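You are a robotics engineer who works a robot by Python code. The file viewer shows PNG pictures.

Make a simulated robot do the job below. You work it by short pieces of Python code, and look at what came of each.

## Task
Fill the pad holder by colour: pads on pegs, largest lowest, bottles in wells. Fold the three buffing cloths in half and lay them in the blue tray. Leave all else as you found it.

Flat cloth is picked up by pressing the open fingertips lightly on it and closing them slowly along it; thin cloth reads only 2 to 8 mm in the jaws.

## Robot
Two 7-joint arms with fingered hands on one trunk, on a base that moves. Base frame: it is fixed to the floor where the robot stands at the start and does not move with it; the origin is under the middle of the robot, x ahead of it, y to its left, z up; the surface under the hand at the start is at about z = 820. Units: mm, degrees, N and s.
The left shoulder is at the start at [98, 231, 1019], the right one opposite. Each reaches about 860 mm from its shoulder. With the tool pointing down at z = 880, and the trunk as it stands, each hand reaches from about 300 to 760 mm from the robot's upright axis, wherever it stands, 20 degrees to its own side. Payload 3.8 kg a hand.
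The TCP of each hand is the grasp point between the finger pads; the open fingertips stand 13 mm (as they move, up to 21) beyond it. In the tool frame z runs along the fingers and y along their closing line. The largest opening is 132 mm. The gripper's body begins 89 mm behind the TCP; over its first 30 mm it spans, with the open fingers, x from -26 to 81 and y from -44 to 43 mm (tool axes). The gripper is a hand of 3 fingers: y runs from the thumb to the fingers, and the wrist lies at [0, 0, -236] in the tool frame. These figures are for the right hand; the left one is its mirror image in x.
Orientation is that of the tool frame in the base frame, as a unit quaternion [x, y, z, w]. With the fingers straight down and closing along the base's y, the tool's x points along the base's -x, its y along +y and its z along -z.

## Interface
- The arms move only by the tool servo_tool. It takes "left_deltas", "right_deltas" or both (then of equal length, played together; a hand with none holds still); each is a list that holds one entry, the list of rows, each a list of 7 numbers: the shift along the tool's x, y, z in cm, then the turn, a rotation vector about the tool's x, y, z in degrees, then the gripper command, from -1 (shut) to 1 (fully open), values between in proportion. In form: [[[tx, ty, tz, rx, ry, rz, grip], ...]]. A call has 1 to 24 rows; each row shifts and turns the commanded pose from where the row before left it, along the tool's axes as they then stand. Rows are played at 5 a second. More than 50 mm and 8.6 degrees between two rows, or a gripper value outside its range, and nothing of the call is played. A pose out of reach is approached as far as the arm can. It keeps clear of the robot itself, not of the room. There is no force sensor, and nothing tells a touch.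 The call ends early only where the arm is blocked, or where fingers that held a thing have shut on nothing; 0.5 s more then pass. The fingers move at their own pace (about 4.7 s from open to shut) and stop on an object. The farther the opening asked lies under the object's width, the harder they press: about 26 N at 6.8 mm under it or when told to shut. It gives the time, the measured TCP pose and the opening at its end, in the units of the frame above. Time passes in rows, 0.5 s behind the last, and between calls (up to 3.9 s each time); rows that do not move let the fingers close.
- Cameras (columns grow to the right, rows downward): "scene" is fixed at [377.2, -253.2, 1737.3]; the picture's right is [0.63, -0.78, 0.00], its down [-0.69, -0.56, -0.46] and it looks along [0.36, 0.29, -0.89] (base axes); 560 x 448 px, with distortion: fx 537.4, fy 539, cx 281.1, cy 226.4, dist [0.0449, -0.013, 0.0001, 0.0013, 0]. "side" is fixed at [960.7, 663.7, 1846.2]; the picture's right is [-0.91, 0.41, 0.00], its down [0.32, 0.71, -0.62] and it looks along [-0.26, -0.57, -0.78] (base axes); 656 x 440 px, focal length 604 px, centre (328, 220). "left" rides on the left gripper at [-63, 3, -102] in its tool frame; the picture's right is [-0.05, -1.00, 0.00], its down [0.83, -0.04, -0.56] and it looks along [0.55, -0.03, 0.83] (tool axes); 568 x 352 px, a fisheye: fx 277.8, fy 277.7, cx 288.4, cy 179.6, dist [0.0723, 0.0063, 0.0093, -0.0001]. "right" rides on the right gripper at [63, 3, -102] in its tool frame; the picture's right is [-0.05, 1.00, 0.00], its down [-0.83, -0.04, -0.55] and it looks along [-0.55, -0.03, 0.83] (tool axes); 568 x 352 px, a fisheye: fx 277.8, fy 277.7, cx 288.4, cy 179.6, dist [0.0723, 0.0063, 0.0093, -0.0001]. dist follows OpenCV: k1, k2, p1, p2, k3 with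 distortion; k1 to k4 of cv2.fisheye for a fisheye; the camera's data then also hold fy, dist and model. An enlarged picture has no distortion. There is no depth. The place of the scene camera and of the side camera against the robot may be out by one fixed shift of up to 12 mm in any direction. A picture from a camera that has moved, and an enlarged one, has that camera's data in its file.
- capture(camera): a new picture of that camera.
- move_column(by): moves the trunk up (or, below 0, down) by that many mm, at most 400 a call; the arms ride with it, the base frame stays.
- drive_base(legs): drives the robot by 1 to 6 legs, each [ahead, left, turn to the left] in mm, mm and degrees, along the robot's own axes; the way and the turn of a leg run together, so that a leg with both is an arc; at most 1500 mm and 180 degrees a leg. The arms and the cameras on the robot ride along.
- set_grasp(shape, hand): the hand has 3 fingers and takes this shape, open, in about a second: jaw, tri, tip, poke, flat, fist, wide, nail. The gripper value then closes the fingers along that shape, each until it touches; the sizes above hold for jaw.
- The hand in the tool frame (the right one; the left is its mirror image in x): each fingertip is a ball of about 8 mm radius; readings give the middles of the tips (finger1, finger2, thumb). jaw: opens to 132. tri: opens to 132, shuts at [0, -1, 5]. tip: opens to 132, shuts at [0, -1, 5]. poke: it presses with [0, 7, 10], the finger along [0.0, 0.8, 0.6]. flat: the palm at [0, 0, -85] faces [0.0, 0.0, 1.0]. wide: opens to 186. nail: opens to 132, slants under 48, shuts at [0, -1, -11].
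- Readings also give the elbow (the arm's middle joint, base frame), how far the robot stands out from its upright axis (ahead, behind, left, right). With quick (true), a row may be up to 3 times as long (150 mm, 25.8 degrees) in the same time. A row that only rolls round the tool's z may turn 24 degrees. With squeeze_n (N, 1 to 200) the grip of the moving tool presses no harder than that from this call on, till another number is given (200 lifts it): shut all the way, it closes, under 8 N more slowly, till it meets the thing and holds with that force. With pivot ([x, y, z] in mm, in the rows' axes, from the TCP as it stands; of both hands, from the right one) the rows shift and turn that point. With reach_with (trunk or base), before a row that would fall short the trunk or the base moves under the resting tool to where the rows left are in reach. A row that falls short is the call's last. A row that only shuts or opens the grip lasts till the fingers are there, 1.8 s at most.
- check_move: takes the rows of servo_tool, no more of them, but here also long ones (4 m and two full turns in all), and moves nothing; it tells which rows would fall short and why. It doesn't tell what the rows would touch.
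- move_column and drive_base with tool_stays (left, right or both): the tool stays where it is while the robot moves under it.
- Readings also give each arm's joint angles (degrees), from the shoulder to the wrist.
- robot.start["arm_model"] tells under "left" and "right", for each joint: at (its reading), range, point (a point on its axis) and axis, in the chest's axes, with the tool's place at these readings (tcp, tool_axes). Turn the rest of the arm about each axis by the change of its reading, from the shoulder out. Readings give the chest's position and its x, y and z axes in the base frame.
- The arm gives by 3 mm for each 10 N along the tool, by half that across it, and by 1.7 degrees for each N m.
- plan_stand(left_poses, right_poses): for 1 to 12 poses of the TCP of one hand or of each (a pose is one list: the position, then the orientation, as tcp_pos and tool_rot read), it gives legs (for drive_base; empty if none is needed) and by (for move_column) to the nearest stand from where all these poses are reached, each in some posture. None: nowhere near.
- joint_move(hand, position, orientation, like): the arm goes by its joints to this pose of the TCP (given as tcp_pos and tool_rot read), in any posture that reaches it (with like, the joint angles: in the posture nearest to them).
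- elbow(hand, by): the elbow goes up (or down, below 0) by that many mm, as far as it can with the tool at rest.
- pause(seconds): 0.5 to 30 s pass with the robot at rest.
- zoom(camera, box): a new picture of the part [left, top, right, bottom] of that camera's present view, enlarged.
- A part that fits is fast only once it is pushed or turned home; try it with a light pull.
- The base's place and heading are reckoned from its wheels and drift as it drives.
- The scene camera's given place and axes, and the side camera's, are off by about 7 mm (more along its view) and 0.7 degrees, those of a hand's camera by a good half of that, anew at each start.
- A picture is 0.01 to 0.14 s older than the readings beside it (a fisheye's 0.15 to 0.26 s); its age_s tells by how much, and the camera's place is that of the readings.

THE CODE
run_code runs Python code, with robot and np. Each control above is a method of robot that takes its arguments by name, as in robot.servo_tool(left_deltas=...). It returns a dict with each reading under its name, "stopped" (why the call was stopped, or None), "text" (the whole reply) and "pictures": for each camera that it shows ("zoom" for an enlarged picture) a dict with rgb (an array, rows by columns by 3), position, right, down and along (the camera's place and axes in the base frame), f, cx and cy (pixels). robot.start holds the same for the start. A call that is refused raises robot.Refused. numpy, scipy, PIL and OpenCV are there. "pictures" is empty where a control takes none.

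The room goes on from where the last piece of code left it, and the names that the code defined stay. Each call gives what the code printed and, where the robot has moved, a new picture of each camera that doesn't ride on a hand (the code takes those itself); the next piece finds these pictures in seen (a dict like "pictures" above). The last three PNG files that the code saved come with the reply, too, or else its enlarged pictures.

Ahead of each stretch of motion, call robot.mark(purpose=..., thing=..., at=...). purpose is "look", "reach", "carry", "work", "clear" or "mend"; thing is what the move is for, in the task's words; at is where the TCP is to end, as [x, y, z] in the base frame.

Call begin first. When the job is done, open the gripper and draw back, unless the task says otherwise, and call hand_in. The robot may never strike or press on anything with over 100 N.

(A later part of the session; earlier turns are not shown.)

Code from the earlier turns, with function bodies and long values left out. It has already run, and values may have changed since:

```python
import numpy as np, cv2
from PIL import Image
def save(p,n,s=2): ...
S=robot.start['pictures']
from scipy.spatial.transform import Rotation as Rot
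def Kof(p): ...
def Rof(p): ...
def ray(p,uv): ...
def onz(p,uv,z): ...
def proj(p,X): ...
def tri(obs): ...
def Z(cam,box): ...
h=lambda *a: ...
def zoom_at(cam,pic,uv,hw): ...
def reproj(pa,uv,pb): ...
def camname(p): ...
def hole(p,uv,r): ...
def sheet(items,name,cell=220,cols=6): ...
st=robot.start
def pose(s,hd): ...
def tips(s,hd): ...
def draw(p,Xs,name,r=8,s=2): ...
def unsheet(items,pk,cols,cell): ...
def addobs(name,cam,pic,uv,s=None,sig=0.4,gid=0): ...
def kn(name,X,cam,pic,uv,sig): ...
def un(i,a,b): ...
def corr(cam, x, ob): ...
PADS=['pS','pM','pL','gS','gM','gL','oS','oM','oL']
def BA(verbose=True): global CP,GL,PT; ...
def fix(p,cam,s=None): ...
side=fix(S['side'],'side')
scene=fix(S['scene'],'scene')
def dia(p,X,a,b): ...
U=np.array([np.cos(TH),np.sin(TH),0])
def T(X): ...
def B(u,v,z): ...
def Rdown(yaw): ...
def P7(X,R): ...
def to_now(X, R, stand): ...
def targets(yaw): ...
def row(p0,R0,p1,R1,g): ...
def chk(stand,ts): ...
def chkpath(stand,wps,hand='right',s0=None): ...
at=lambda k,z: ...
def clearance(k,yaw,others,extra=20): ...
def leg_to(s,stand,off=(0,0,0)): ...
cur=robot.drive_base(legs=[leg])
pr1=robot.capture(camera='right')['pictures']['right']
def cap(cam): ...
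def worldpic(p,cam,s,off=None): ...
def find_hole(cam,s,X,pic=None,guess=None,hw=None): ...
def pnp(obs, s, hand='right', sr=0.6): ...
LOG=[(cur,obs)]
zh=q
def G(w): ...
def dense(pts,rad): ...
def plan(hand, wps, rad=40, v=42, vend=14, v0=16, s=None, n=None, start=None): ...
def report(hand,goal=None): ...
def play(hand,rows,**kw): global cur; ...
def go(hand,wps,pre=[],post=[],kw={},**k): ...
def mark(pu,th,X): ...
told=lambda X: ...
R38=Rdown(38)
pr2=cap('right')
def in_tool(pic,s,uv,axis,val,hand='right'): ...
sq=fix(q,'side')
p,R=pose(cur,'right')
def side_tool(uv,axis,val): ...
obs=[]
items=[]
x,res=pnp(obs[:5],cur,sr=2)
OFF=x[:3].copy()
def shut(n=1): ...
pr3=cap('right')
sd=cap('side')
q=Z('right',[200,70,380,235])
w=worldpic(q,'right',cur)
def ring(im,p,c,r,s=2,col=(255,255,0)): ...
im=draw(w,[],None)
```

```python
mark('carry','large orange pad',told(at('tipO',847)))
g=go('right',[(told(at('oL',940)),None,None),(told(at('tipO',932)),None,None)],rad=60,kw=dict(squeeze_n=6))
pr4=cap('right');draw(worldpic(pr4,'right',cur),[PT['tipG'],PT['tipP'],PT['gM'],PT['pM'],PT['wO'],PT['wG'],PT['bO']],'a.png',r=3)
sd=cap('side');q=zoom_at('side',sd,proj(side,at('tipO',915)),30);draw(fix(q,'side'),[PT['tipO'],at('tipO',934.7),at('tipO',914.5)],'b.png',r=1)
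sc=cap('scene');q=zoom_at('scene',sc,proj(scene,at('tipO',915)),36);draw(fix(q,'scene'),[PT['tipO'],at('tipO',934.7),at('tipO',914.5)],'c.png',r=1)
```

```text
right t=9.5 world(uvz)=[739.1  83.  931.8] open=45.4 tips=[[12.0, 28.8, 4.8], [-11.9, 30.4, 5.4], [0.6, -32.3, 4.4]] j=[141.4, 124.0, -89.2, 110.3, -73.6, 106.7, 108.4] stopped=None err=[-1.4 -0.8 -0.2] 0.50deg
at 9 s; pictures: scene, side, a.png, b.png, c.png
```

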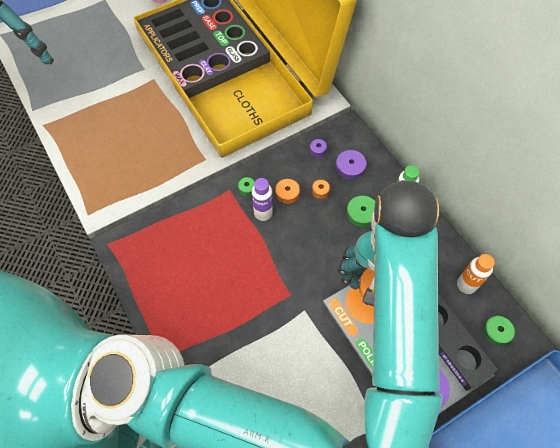

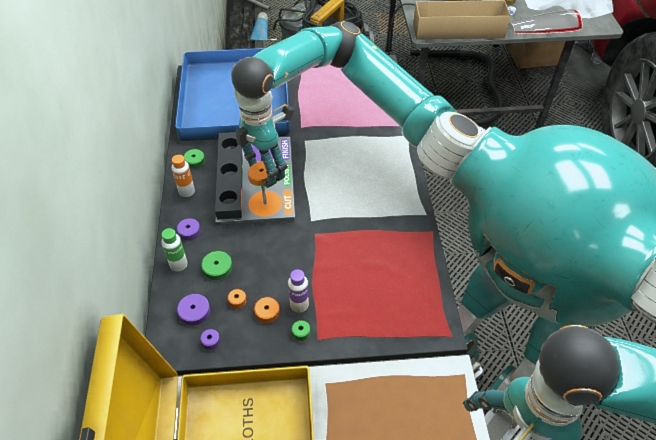

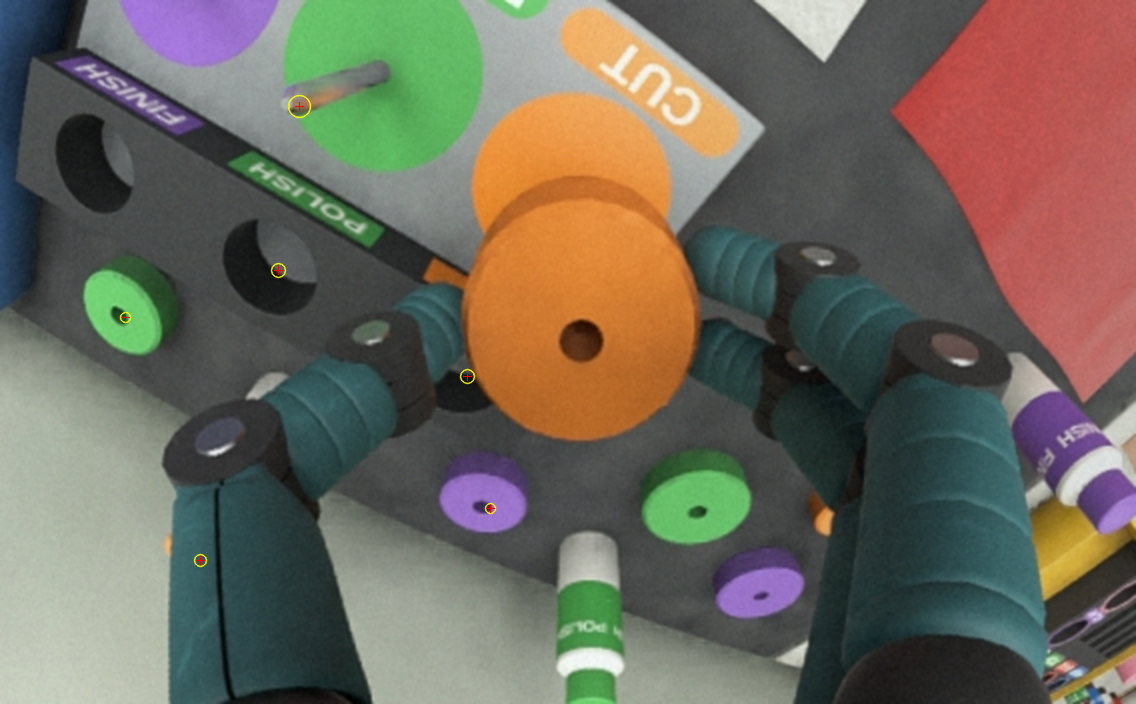

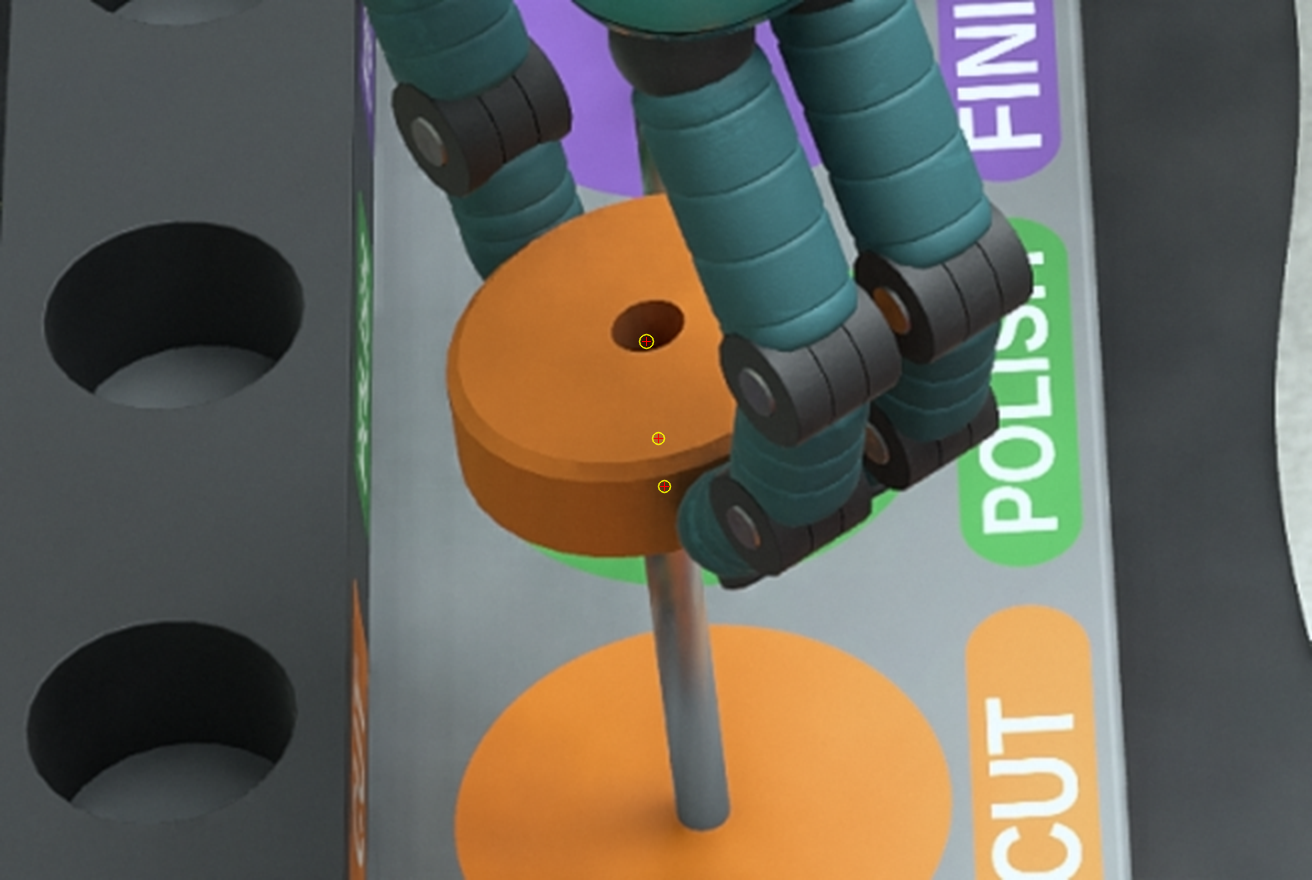

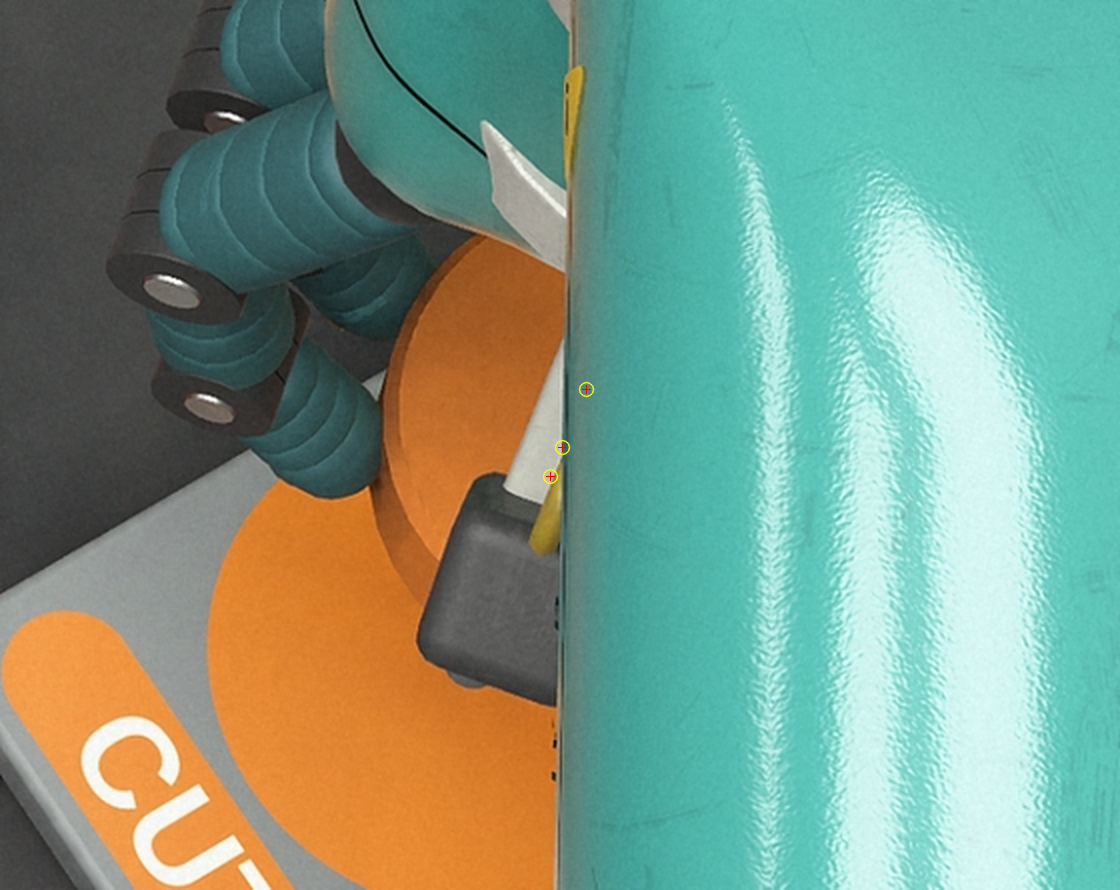

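```python
def locate(keys,pic,hand='right',sr=1.5,show=None):
    obs=[];items=[]
    for k in keys:
        try:
            u0=proj(worldpic(pic,hand,cur),PT[k])
            if not(12<u0[0]<556 and 12<u0[1]<340): continue
            q,u,r,e=find_hole(hand,cur,PT[k],pic)
        except Exception as ex: print('no',k);continue
        obs.append((q,u,PT[k]));items.append((q,u,3*r,k))
    keys=[i[3] for i in items]
    while True:
        x,res=pnp(obs,cur,hand,sr)
        if res.max()<0.6 or len(obs)<=2: break
        best=min(range(len(obs)),key=lambda i:pnp(obs[:i]+obs[i+1:],cur,hand,sr)[1].max()); obs.pop(best);keys.pop(best)
    print('pnp',np.round(x,2).tolist(),keys,res)
    if show is not None: show+=items
    return x,obs
def truepic(q,x,hand='right'):
    w=fix(q,hand,cur);p,R=pose(cur,hand);dR=Rot.from_rotvec(np.radians(x[3:]))
    w['position']=p+x[:3]+dR.apply(w['position']-p)
    for a in('right','down','along'): w[a]=dR.apply(w[a])
    return w
def held_hole(pic,x,items,ztool=-2.5):
    p,R=pose(cur,'right'); Xg=p+OFF+R.apply([0,0,ztool])
    q,u,r,e=find_hole('right',cur,Xg,pic); items.append((q,u,3*r,'held'))
    w=truepic(q,x); Xh=onz(w,u,p[2]+x[2]-ztool)
    q2,u2,r2,e2=find_hole('side',cur,Xh,cap('side')); items.append((q2,u2,3*r2,'side'))
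    Xt,res=tri([(w,u),(fix(q2,'side'),u2)])
    print('hole by hand cam',T(Xh),'tri',T(Xt),res,'in tool',R.inv().apply(Xt-p-x[:3]))
    return Xh,Xt,res
items=[];x,obs=locate(['gM','pM','gL','pL'],pr4,show=items)
Xh,Xt,res=held_hole(pr4,x,items);print(T(PT['tipO']))
sheet(items,'a.png',cols=7,cell=160);draw(truepic(pr4,x),[PT[k] for k in('tipG','wG','wP','white_fl','red_fr','red_fl')],'b.png',r=2)
```

```text
pnp [0.73, 1.47, -0.09, 0.13, 0.13, 0.01] ['gM', 'pM', 'gL', 'pL'] [0. 0. 0. 0.]
hole by hand cam [738.8  86.2 934.8] tri [738.6  85.  937.6] [1.1 1.1] in tool [-0.4 -1.3 -5.3]
[740.1  84.2 904.3]
at 9 s; pictures: a.png, b.png
```

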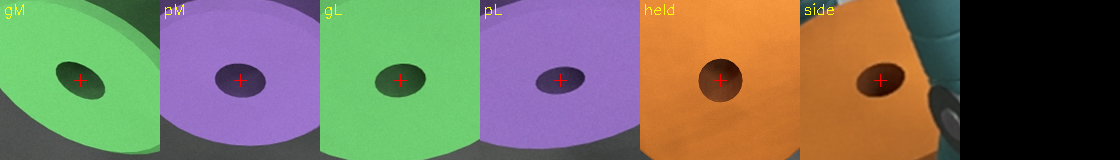

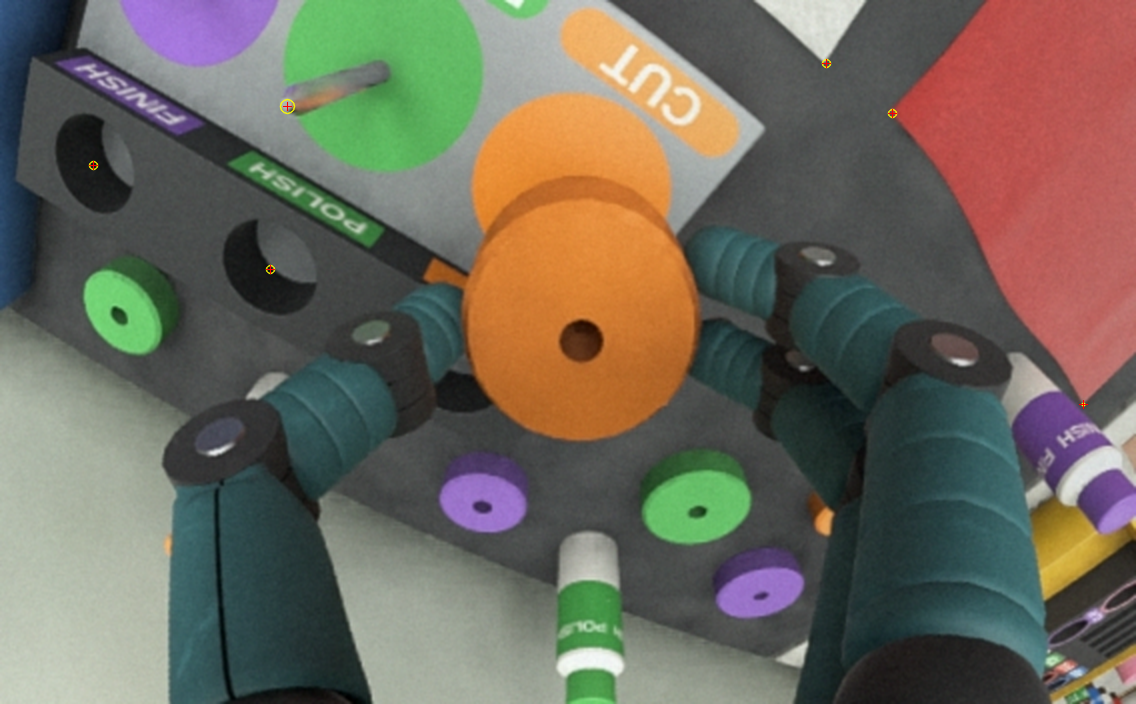

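```python
c=robot.capture(camera='right');print(c.keys(),c['text'][:300]);pn=c['pictures']['right']
print(pn['position'],pr4['position'],pn['age_s'],pn['along']-pr4['along'])
def mount(pic,s,hand):
    p,R=pose(s,hand);return R.inv().apply(pic['position']-p),R.inv()*Rot.from_matrix(Rof(pic).T)
MT={'right':mount(S['right'],st,'right'),'left':mount(S['left'],st,'left')}
print(MT['right'][0],mount(pr1,LOG[0][0],'right')[0],mount(pr4,cur,'right')[0])
def refresh(hand='right'):
    global cur
    pic=cap(hand);R=Rot.from_matrix(Rof(pic).T)*MT[hand][1].inv();p=pic['position']-R.apply(MT[hand][0])
    cur=dict(cur);cur[hand+'_tcp_pos']=p;cur[hand+'_tool_rot']=R.as_quat();return pic
print(cur['right_tcp_pos']);pn=refresh();print(cur['right_tcp_pos'],g[0])
items=[];x,obs=locate(['gM','pM','gL','pL'],pn,show=items)
Xh,Xt,res=held_hole(pn,x,items);save(pn,'a.png')
```

```text
dict_keys(['stopped', 'text', 'taken', 'pictures']) taken
[ 658.4 -196.7 1033.7] [ 658.4 -196.7 1033.7] 0.189 [0. 0. 0.]
[  62.7    2.8 -101.6] [  62.9    2.8 -101.6] [  63.     2.7 -101.6]
[719.8, -180.7, 932.4]
[ 719.5 -180.7  932.3] [ 721.2 -179.9  932.6]
pnp [0.75, 1.46, -0.07, 0.13, 0.13, 0.02] ['gM', 'pM', 'gL', 'pL'] [0. 0. 0. 0.]
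hole by hand cam [738.9  86.2 934.7] tri [738.6  85.  937.6] [1.1 1.1] in tool [-0.7 -1.3 -5.4]
at 9 s; pictures: a.png
```

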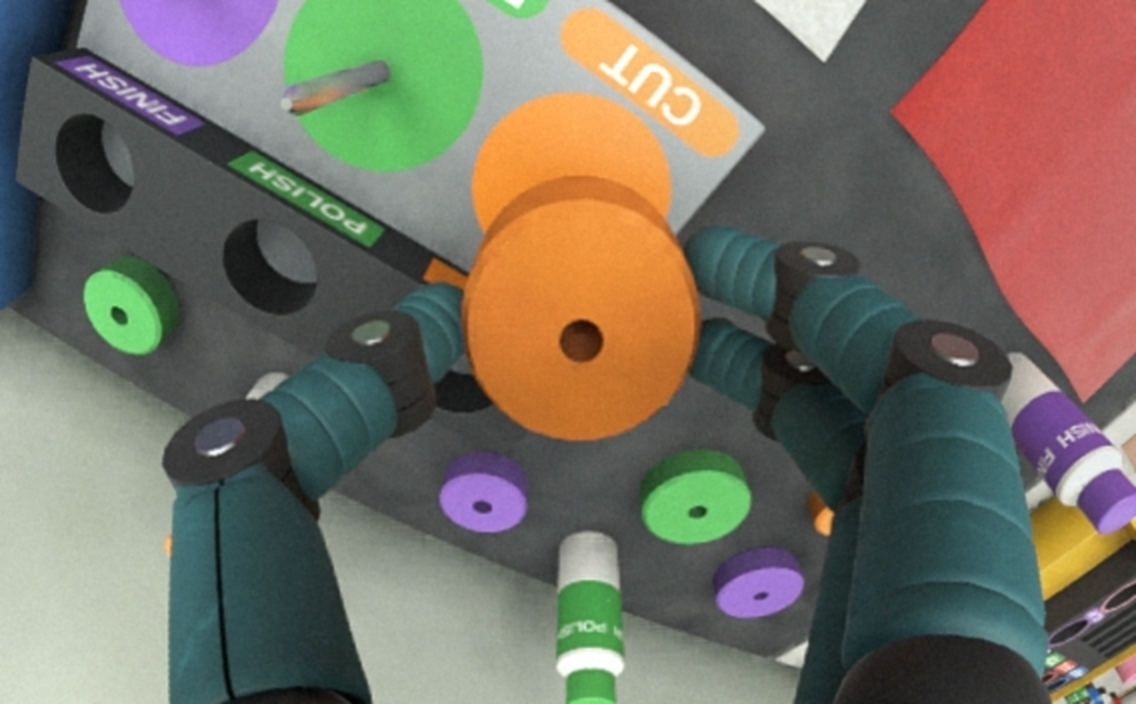

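```python
def crops(keys,pic,x,hand='right',hw=40,P=None):
    items=[]
    for k in keys:
        X=(P or PT)[k];q=zoom_at(hand,pic,proj(truepic(pic,x,hand),X),36);items.append((q,proj(truepic(q,x,hand),X),hw,k))
    return items
it2=crops(['tipG','white_fl','red_fr','red_fl'],pn,x)+crops(['wG','wP'],pn,x,hw=230)
sheet(it2,'a.png',cols=3,cell=360)
```

```text
at 9 s; pictures: a.png
```

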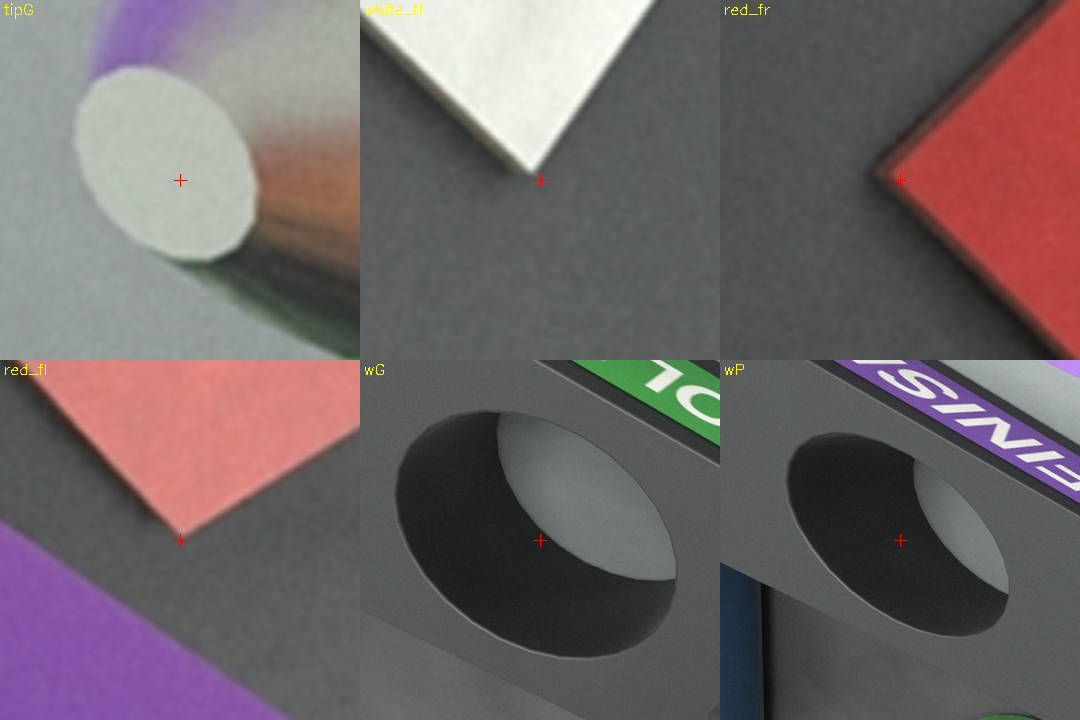

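```python
sd=cap('side');q=zoom_at('side',sd,proj(side,at('tipO',925)),24);w=fix(q,'side')
im=draw(w,tips(cur,'right')+x[:3],None)
ring(im,w,Xh,29,col=(0,255,255));ring(im,w,Xh,5,col=(0,255,255));ring(im,w,PT['wO'],19.7);ring(im,w,PT['wG'],19.7);ring(im,w,at('tipO',829.5),4)
Image.fromarray(im).save('a.png')
q=Z('right',[200,70,380,235]);w=truepic(q,x);im=draw(w,tips(cur,'right')+x[:3],None)
ring(im,w,Xh,29,col=(0,255,255));ring(im,w,Xh,5,col=(0,255,255));ring(im,w,Xh-[0,0,18],31);ring(im,w,at('tipO',829.5),36)
Image.fromarray(im).save('b.png')
zz=fix(zh,'scene')
for k,uv in dict(tipO=(378,188),tipG=(533,399),tipP=(698,627)).items(): print(k,T(onz(zz,h(*uv),904.3)),T(PT[k]))
```

```text
tipO [739.2  84.3 904.3] [740.1  84.2 904.3]
tipG [739.9   1.5 904.3] [740.3   1.6 904.3]
tipP [739.9 -81.  904.3] [740.2 -80.9 904.4]
at 9 s; pictures: a.png, b.png
```

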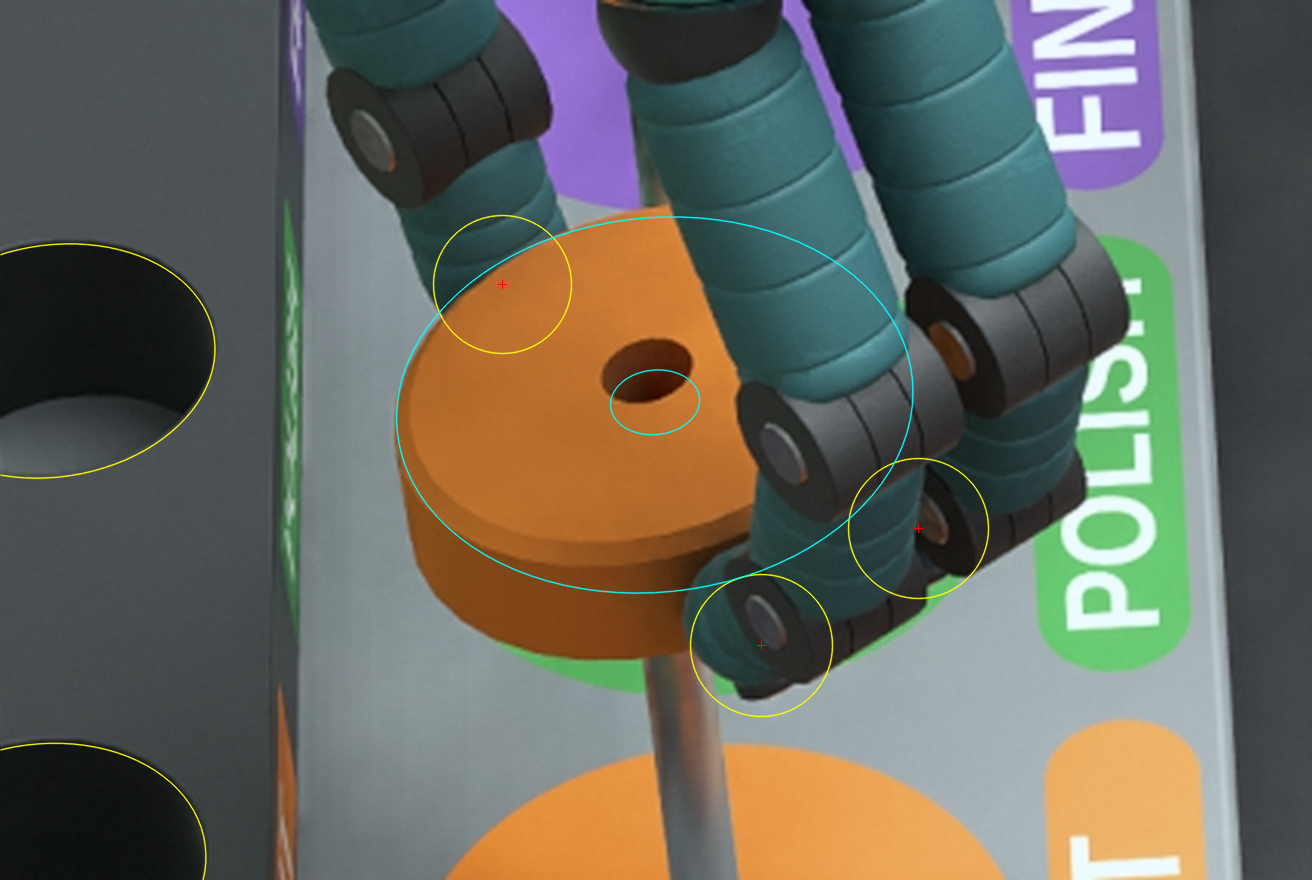

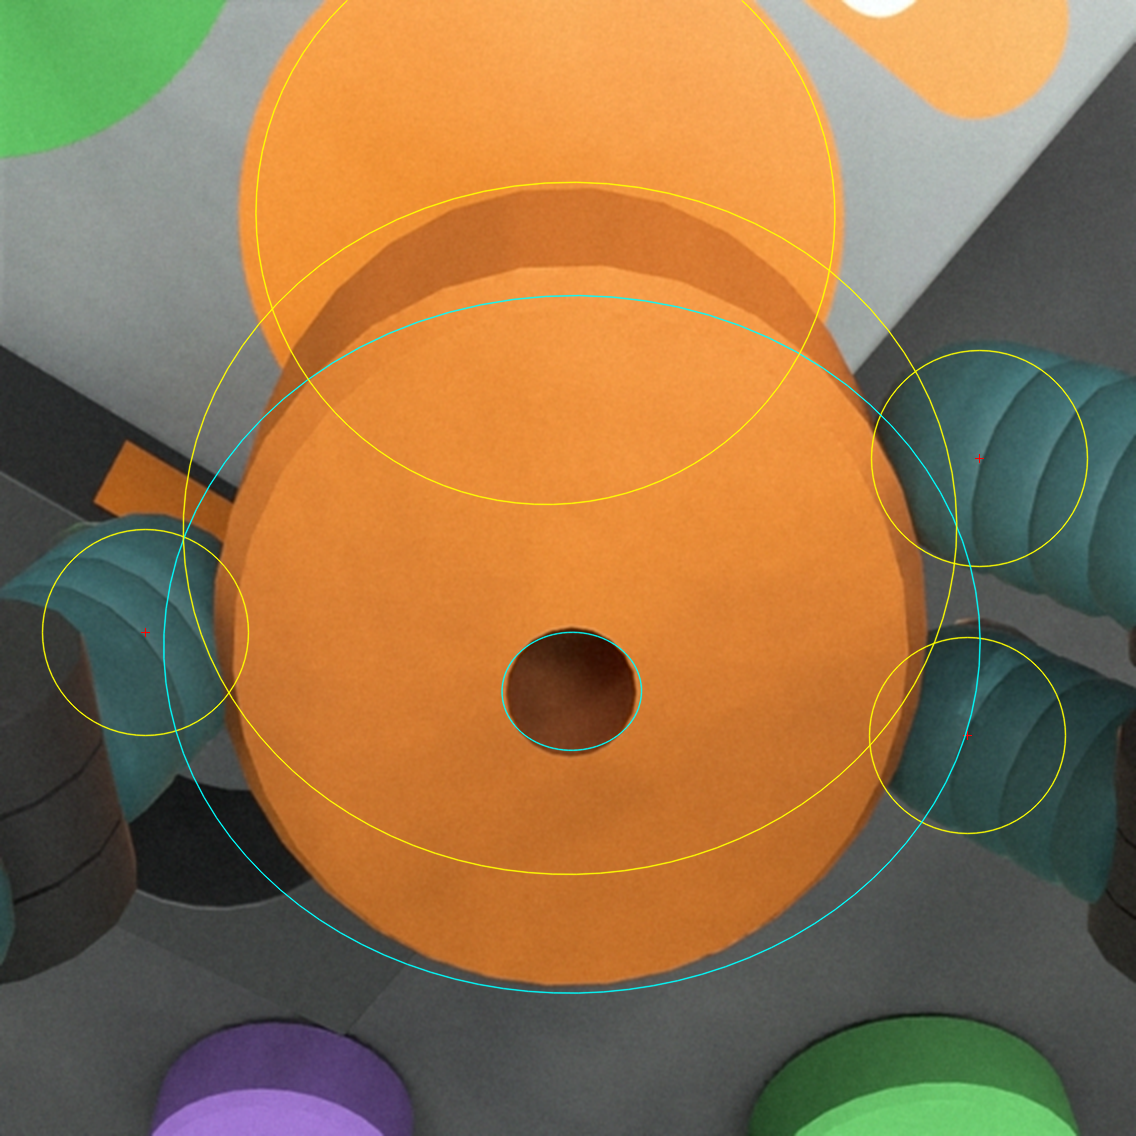

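```python
print(g[0],cur['right_tcp_pos'])
gw=G(50)
play('right',[[0,0,0.3,0,0,0,gw],[0,0,0.2,0,0,0,gw],[0,0,0,0,0,0,gw]]);report('right',(g[0]-[0,0,5],g[1]))
pn=cap('right');items=[];x,obs=locate(['gM','pM','gL','pL'],pn,show=items)
Xh,Xt,res=held_hole(pn,x,items);save(pn,'a.png')
```

```text
[ 721.2 -179.9  932.6] [ 719.5 -180.7  932.3]
right t=10.2 world(uvz)=[739.5  83.8 927. ] open=49.7 tips=[[12.2, 31.3, 4.9], [-11.6, 33.3, 5.0], [0.5, -34.6, 4.3]] j=[140.9, 124.0, -89.6, 110.7, -73.9, 105.8, 108.4] stopped=None err=[-0.7 -0.2  0. ] 0.44deg
pnp [0.21, -2.95, -0.13, -0.02, -0.17, -0.36] ['gM', 'pM', 'gL', 'pL'] [0. 0. 0. 0.]
hole by hand cam [740.5  82.8 930. ] tri [740.4  82.7 930.1] [0. 0.] in tool [-1.4 -0.5 -2.7]
at 10 s; pictures: scene, side, a.png
```

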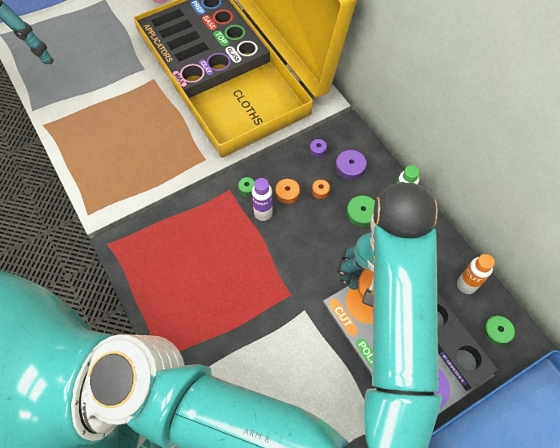

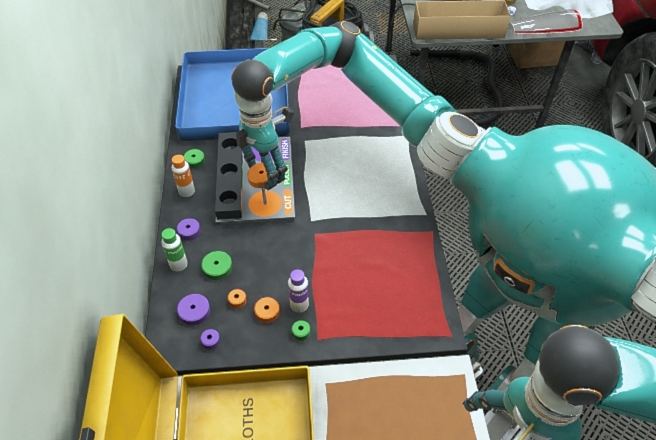

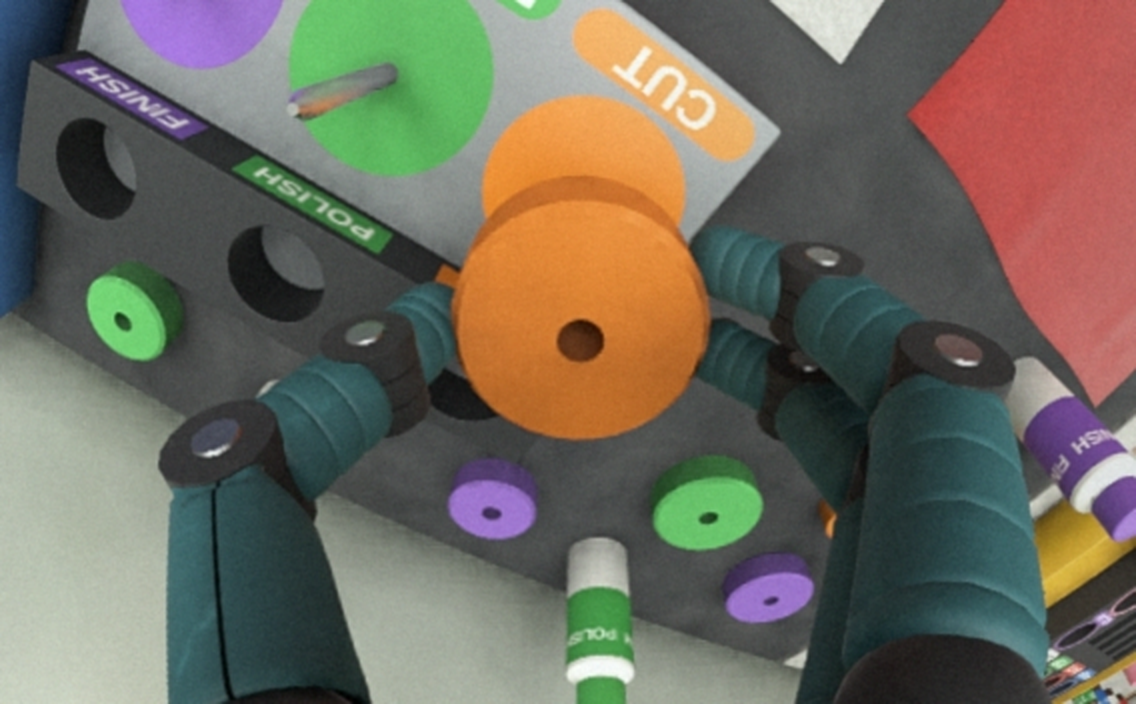

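```python
CMD={'right':pose(cur,'right'),'left':pose(cur,'left')}
def go(hand,wps,pre=[],post=[],kw={},settle=0,**k):
    rows,goal=plan(hand,wps,start=CMD[hand],**k); rows=pre+rows+[[0,0,0,0,0,0,rows[-1][6]]]*settle+post
    c=robot.check_move(**{hand+'_deltas':[rows[:24]]})
    if 'every row is in reach' not in c['text']: print(c['text']); raise RuntimeError('not in reach')
    play(hand,rows,**kw); report(hand,goal); CMD[hand]=goal
    if cur['stopped']: CMD[hand]=pose(cur,hand); raise RuntimeError('stopped')
    return goal
def hold(w,n=1): return [[0,0,0,0,0,0,G(w)]]*n
for k in('tipO','tipG','tipP'): PT[k]=PT[k]-0.25*U
OFF=x[:3].copy();OFFS={'tipO':OFF.copy()}
ZPL=829.6
def seat(peg,Xh,ztop,w):
    p,R=CMD['right']; d=PT[peg]-Xh; d[2]=0; bot=Xh[2]-20.2; print('corr',T(d))
    a=p+d+[0,0,min(-1,906.5-bot)]; b=p+d+[0,0,893-bot]; c=p+d+[0,0,ztop+0.6-bot]
    R2=Rdown(np.degrees((R*Rdown(0).inv()).as_rotvec()[2]))
    r1,e1=plan('right',[(a,R2,None)],start=(p,R),n=1)
    r2,e2=plan('right',[(b,None,None)],start=e1,n=2)
    CMD['right']=e2
    if c[2]>b[2]-3: r2,e2=plan('right',[(c+[0,0,1],None,None)],start=e1,n=2);CMD['right']=e2
    return go('right',[(c,None,None)],pre=r1+r2,v=22,v0=10,vend=7,post=hold(w) if w else [])
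seat('tipO',Xt,ZPL,None)
pn=cap('right');save(pn,'a.png')
sd=cap('side');q=zoom_at('side',sd,proj(side,at('tipO',860)),36);draw(fix(q,'side'),[PT['tipO'],at('tipO',850)],'b.png',r=1)
```

```text
corr [-0.6  1.5  0. ]
right t=12.2 world(uvz)=[738.4  83.9 848.3] open=50.8 tips=[[12.3, 32.4, 5.4], [-11.6, 33.3, 5.0], [0.5, -34.6, 4.3]] j=[135.6, 126.4, -99.0, 116.2, -78.3, 91.6, 108.0] stopped=None err=[0.  0.2 0.5] 0.34deg
at 12 s; pictures: scene, side, a.png, b.png
```

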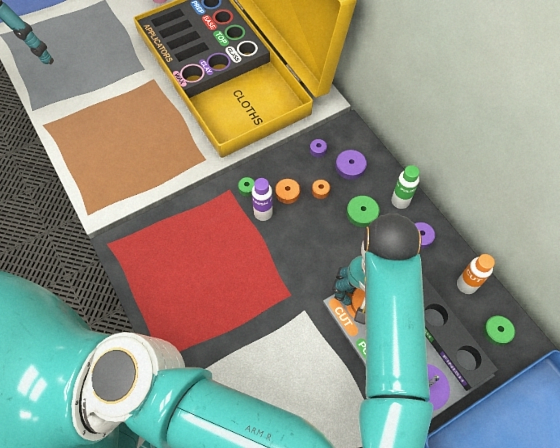

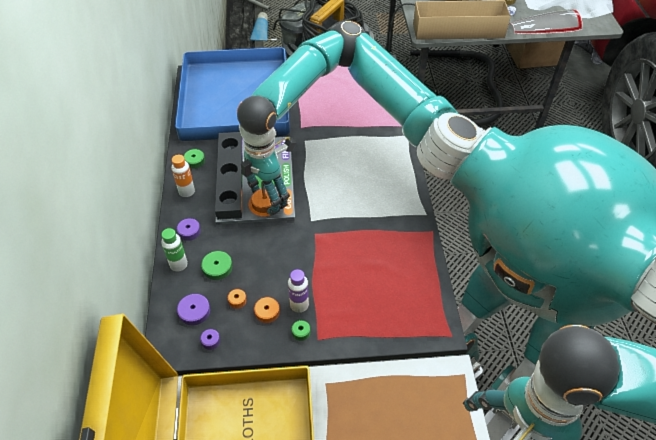

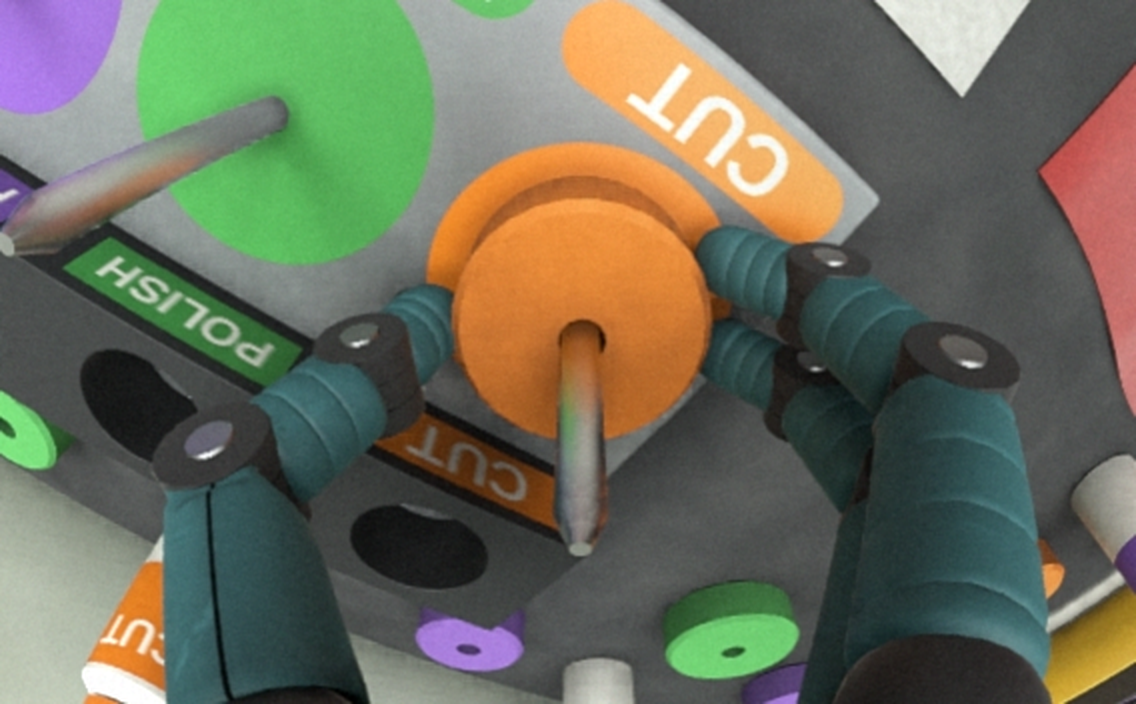

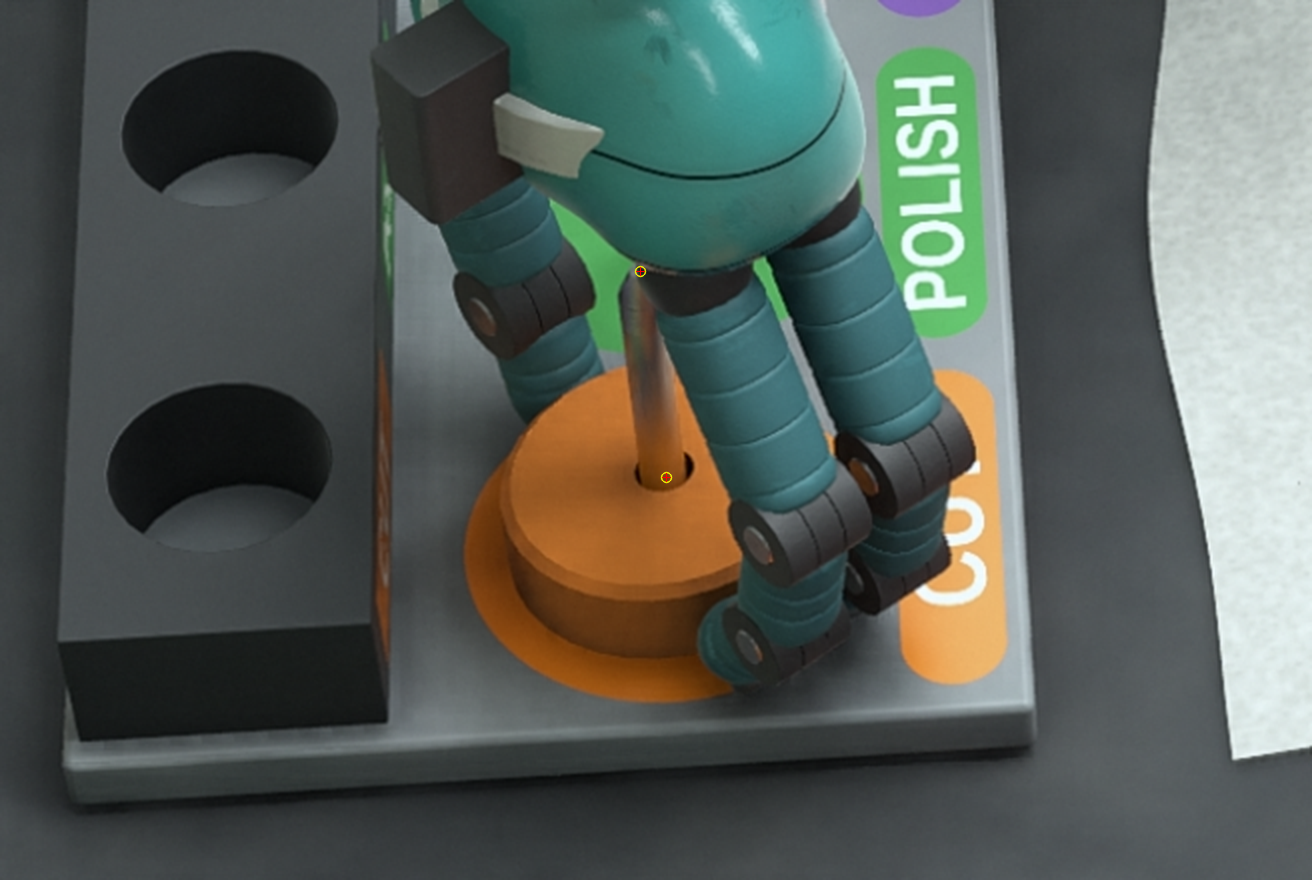

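```python
WO={'L':75,'M':60,'S':48};WC={'L':50,'M':37,'S':26};WR={'L':70,'M':56,'S':44}
NAME={k:{'L':'large','M':'medium','S':'small'}[k[1]]+' '+{'o':'orange','g':'green','p':'purple'}[k[0]]+' pad' for k in PADS}
PEG={'o':'tipO','g':'tipG','p':'tipP'}
OFFP=np.array([1.2,-1.7,-0.5])
def release(k):
    mark('clear',NAME[k],CMD['right'][0]); play('right',hold(WR[k[1]]))
def pick(k,yaw,zup=935,via=None,off=None,zover=None,rad=45):
    off=OFFP if off is None else off
    X=at(k,835)-off; mark('reach',NAME[k],X); p,R=CMD['right']; Rk=Rdown(yaw); w=WO[k[1]]
    wps=[(np.r_[p[:2],zup],None,None)]+[(np.array(v)-off,Rk,w) for v in (via or [])]+[(np.r_[X[:2],zover or zup-15],Rk,w),(X,None,None)]
    go('right',wps,rad=rad,vend=9,post=hold(WC[k[1]]))
def views(X,hw=45):
    save(cap('right'),'a.png');save(zoom_at('side',cap('side'),proj(side,X),hw),'b.png',1)
release('oL')
pick('gL',38)
views(PT['gL'],80)
```

```text
right t=17.3 world(uvz)=[839.8 237.1 835.4] open=50.0 tips=[[12.6, 32.4, 4.4], [-12.6, 33.0, 4.8], [0.3, -34.2, 3.8]] j=[126.5, 92.9, -94.8, 87.0, -75.0, 85.5, 110.3] stopped=None err=[-0.5 -0.   0. ] 0.26deg
at 17 s; pictures: scene, side, a.png, b.png
```

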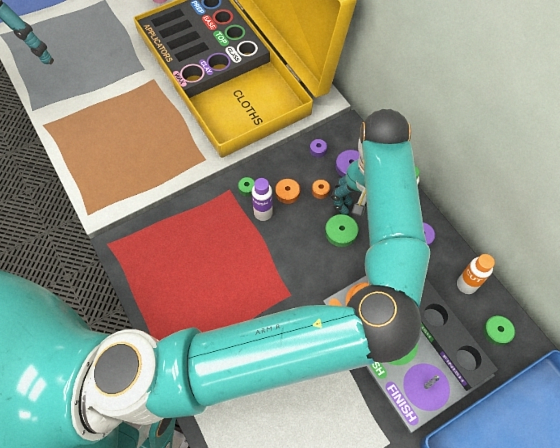

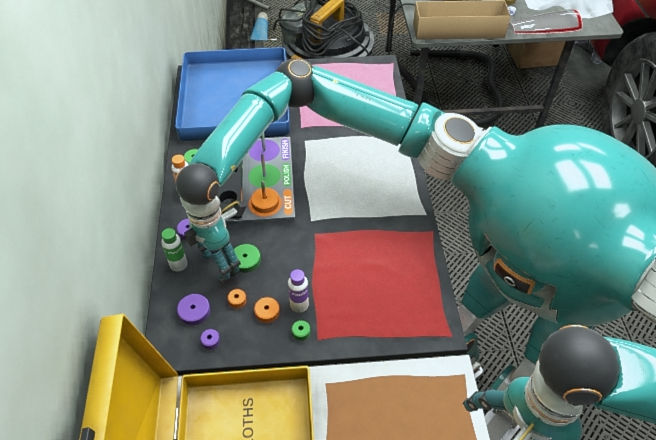

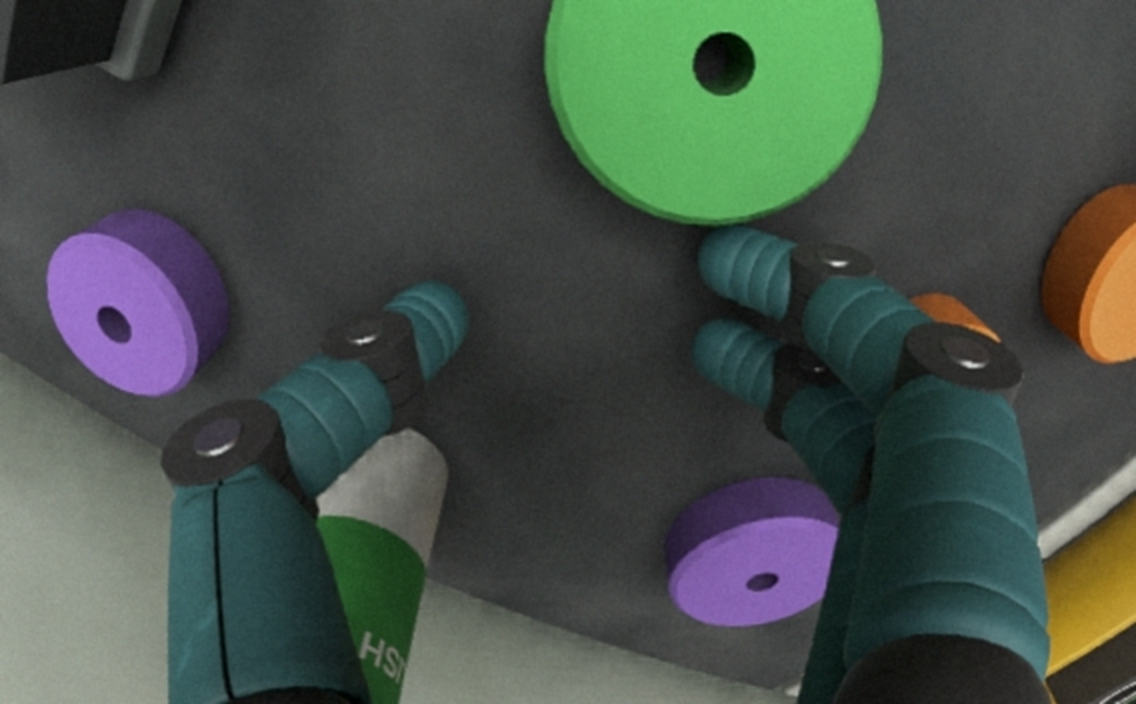

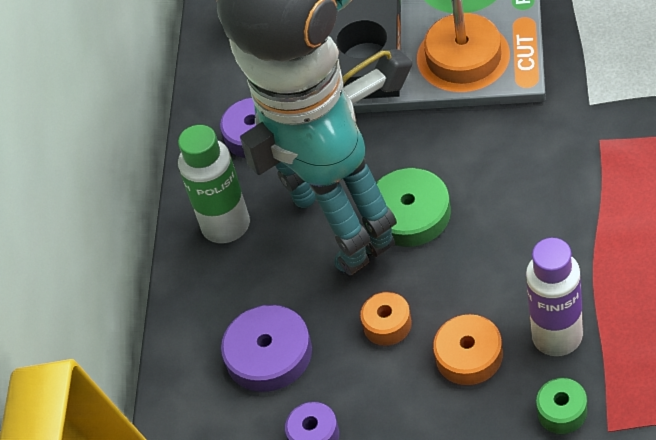

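```python
print(cur['text'])
pn=cap('right');items=[];x,obs=locate(['pM','pL'],pn,show=items)
sd=cap('side');sc=cap('scene')
q1,u1,r1_,e=find_hole('side',cur,PT['gL'],sd,(246,255));q2,u2,r2_,e=find_hole('scene',cur,PT['gL'],sc,(343,228));q3,u3,r3_,e=find_hole('right',cur,PT['gL'],pn,(362,32))
Xn,res=tri([(fix(q1,'side'),u1),(fix(q2,'scene'),u2)]);print('gL now',T(Xn),res,T(onz(truepic(q3,x),u3,837.7)))
p,R=pose(cur,'right');print('in tool',R.inv().apply(Xn-p-x[:3]))
for k in ['oS','oM','pL','pS','gS']:
    q1,u1,_,_=find_hole('side',cur,PT[k],sd);print(k,T(onz(fix(q1,'side'),u1,837.7))-T(PT[k]))
X=at('gL',835)-OFFP;p0=at('tipO',848)-OFFS['tipO']
rows,_=plan('right',[(np.r_[p0[:2],935],None,None),(np.r_[X[:2],920],R38,75),(X,None,None)],start=(p0,R38),rad=45,vend=9)
pp=p0.copy()
for r in rows: pp=pp+R38.apply(np.array(r[:3])*10);print(T(pp),r[6])
```

```text
clock: 17.3
left_tcp_pos: [630.3, 524.5, 1061.7]
left_tool_rot: [-0.155, 0.988, 0.0, -0.003]
left_grip_width: 131.8
left_shape: jaw
left_fingertips: [[-12.5, 74.5, 5.7], [12.0, 74.2, 5.1], [0.1, -75.2, 3.8]]
left_joint angles: [158.4, 71.6, -92.9, 86.8, -57.6, 107.1, -39.6]
left_elbow: [381.8, 655.1, 1197.1]
right_tcp_pos: [869.3, -70.6, 835.5]
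right_tool_rot: [-0.151, 0.988, -0.001, -0.002]
right_grip_width: 50.0
right_shape: jaw
right_fingertips: [[12.6, 32.4, 4.4], [-12.6, 33.0, 4.8], [0.3, -34.2, 3.8]]
right_joint angles: [126.5, 92.9, -94.8, 87.0, -75.0, 85.5, 110.3]
right_elbow: [617.1, -229.0, 1088.1]
right joints allow a turn about the tool's z of: [60.0, -280.0]
trunk travel left (down, up): [-300.0, 181.0]
robot x, y, heading: [220.8, 173.0, 17.7]
stands out: [590.0, 290.0, 480.0, 580.0]
chest position: [269.2, 190.4, 1002.8]
chest axes: [[0.8031, 0.2593, -0.5365], [-0.3073, 0.9516, 0.0], [0.5105, 0.1649, 0.8439]]
pnp [1.8, -2.54, -1.48, 0.19, -0.02, -0.16] ['pM', 'pL'] [0. 0.]
gL now [782.9 225.5 837.7] [0.1 0.1] [783.  225.2 837.7]
in tool [53.6 26.  -3.5]
oS [ 0.1  0.1 -0. ]
oM [ 0.1  0.  -0. ]
pL [ 0. -0. -0.]
pS [ 0.  0. -0.]
gS [ 0.1  0.  -0. ]
[738.6  86.9 864.6] -0.24242424242424243
[738.7  87.  894.2] -0.24242424242424243
[748.7 102.2 927.6] 0.13636363636363646
[770.7 135.8 930.2] 0.13636363636363646
[793.  169.8 926.9] 0.13636363636363646
[815.2 203.6 923.5] 0.13636363636363646
[833.  230.7 909.5] 0.13636363636363646
[838.8 239.6 882.7] 0.13636363636363646
[839.  240.  860.2] 0.13636363636363646
[839.  240.  844.5] 0.13636363636363646
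[839.  240.  835.5] 0.13636363636363646
at 17 s; pictures: 278_zoom.png, 279_zoom.png, 280_zoom.png
```

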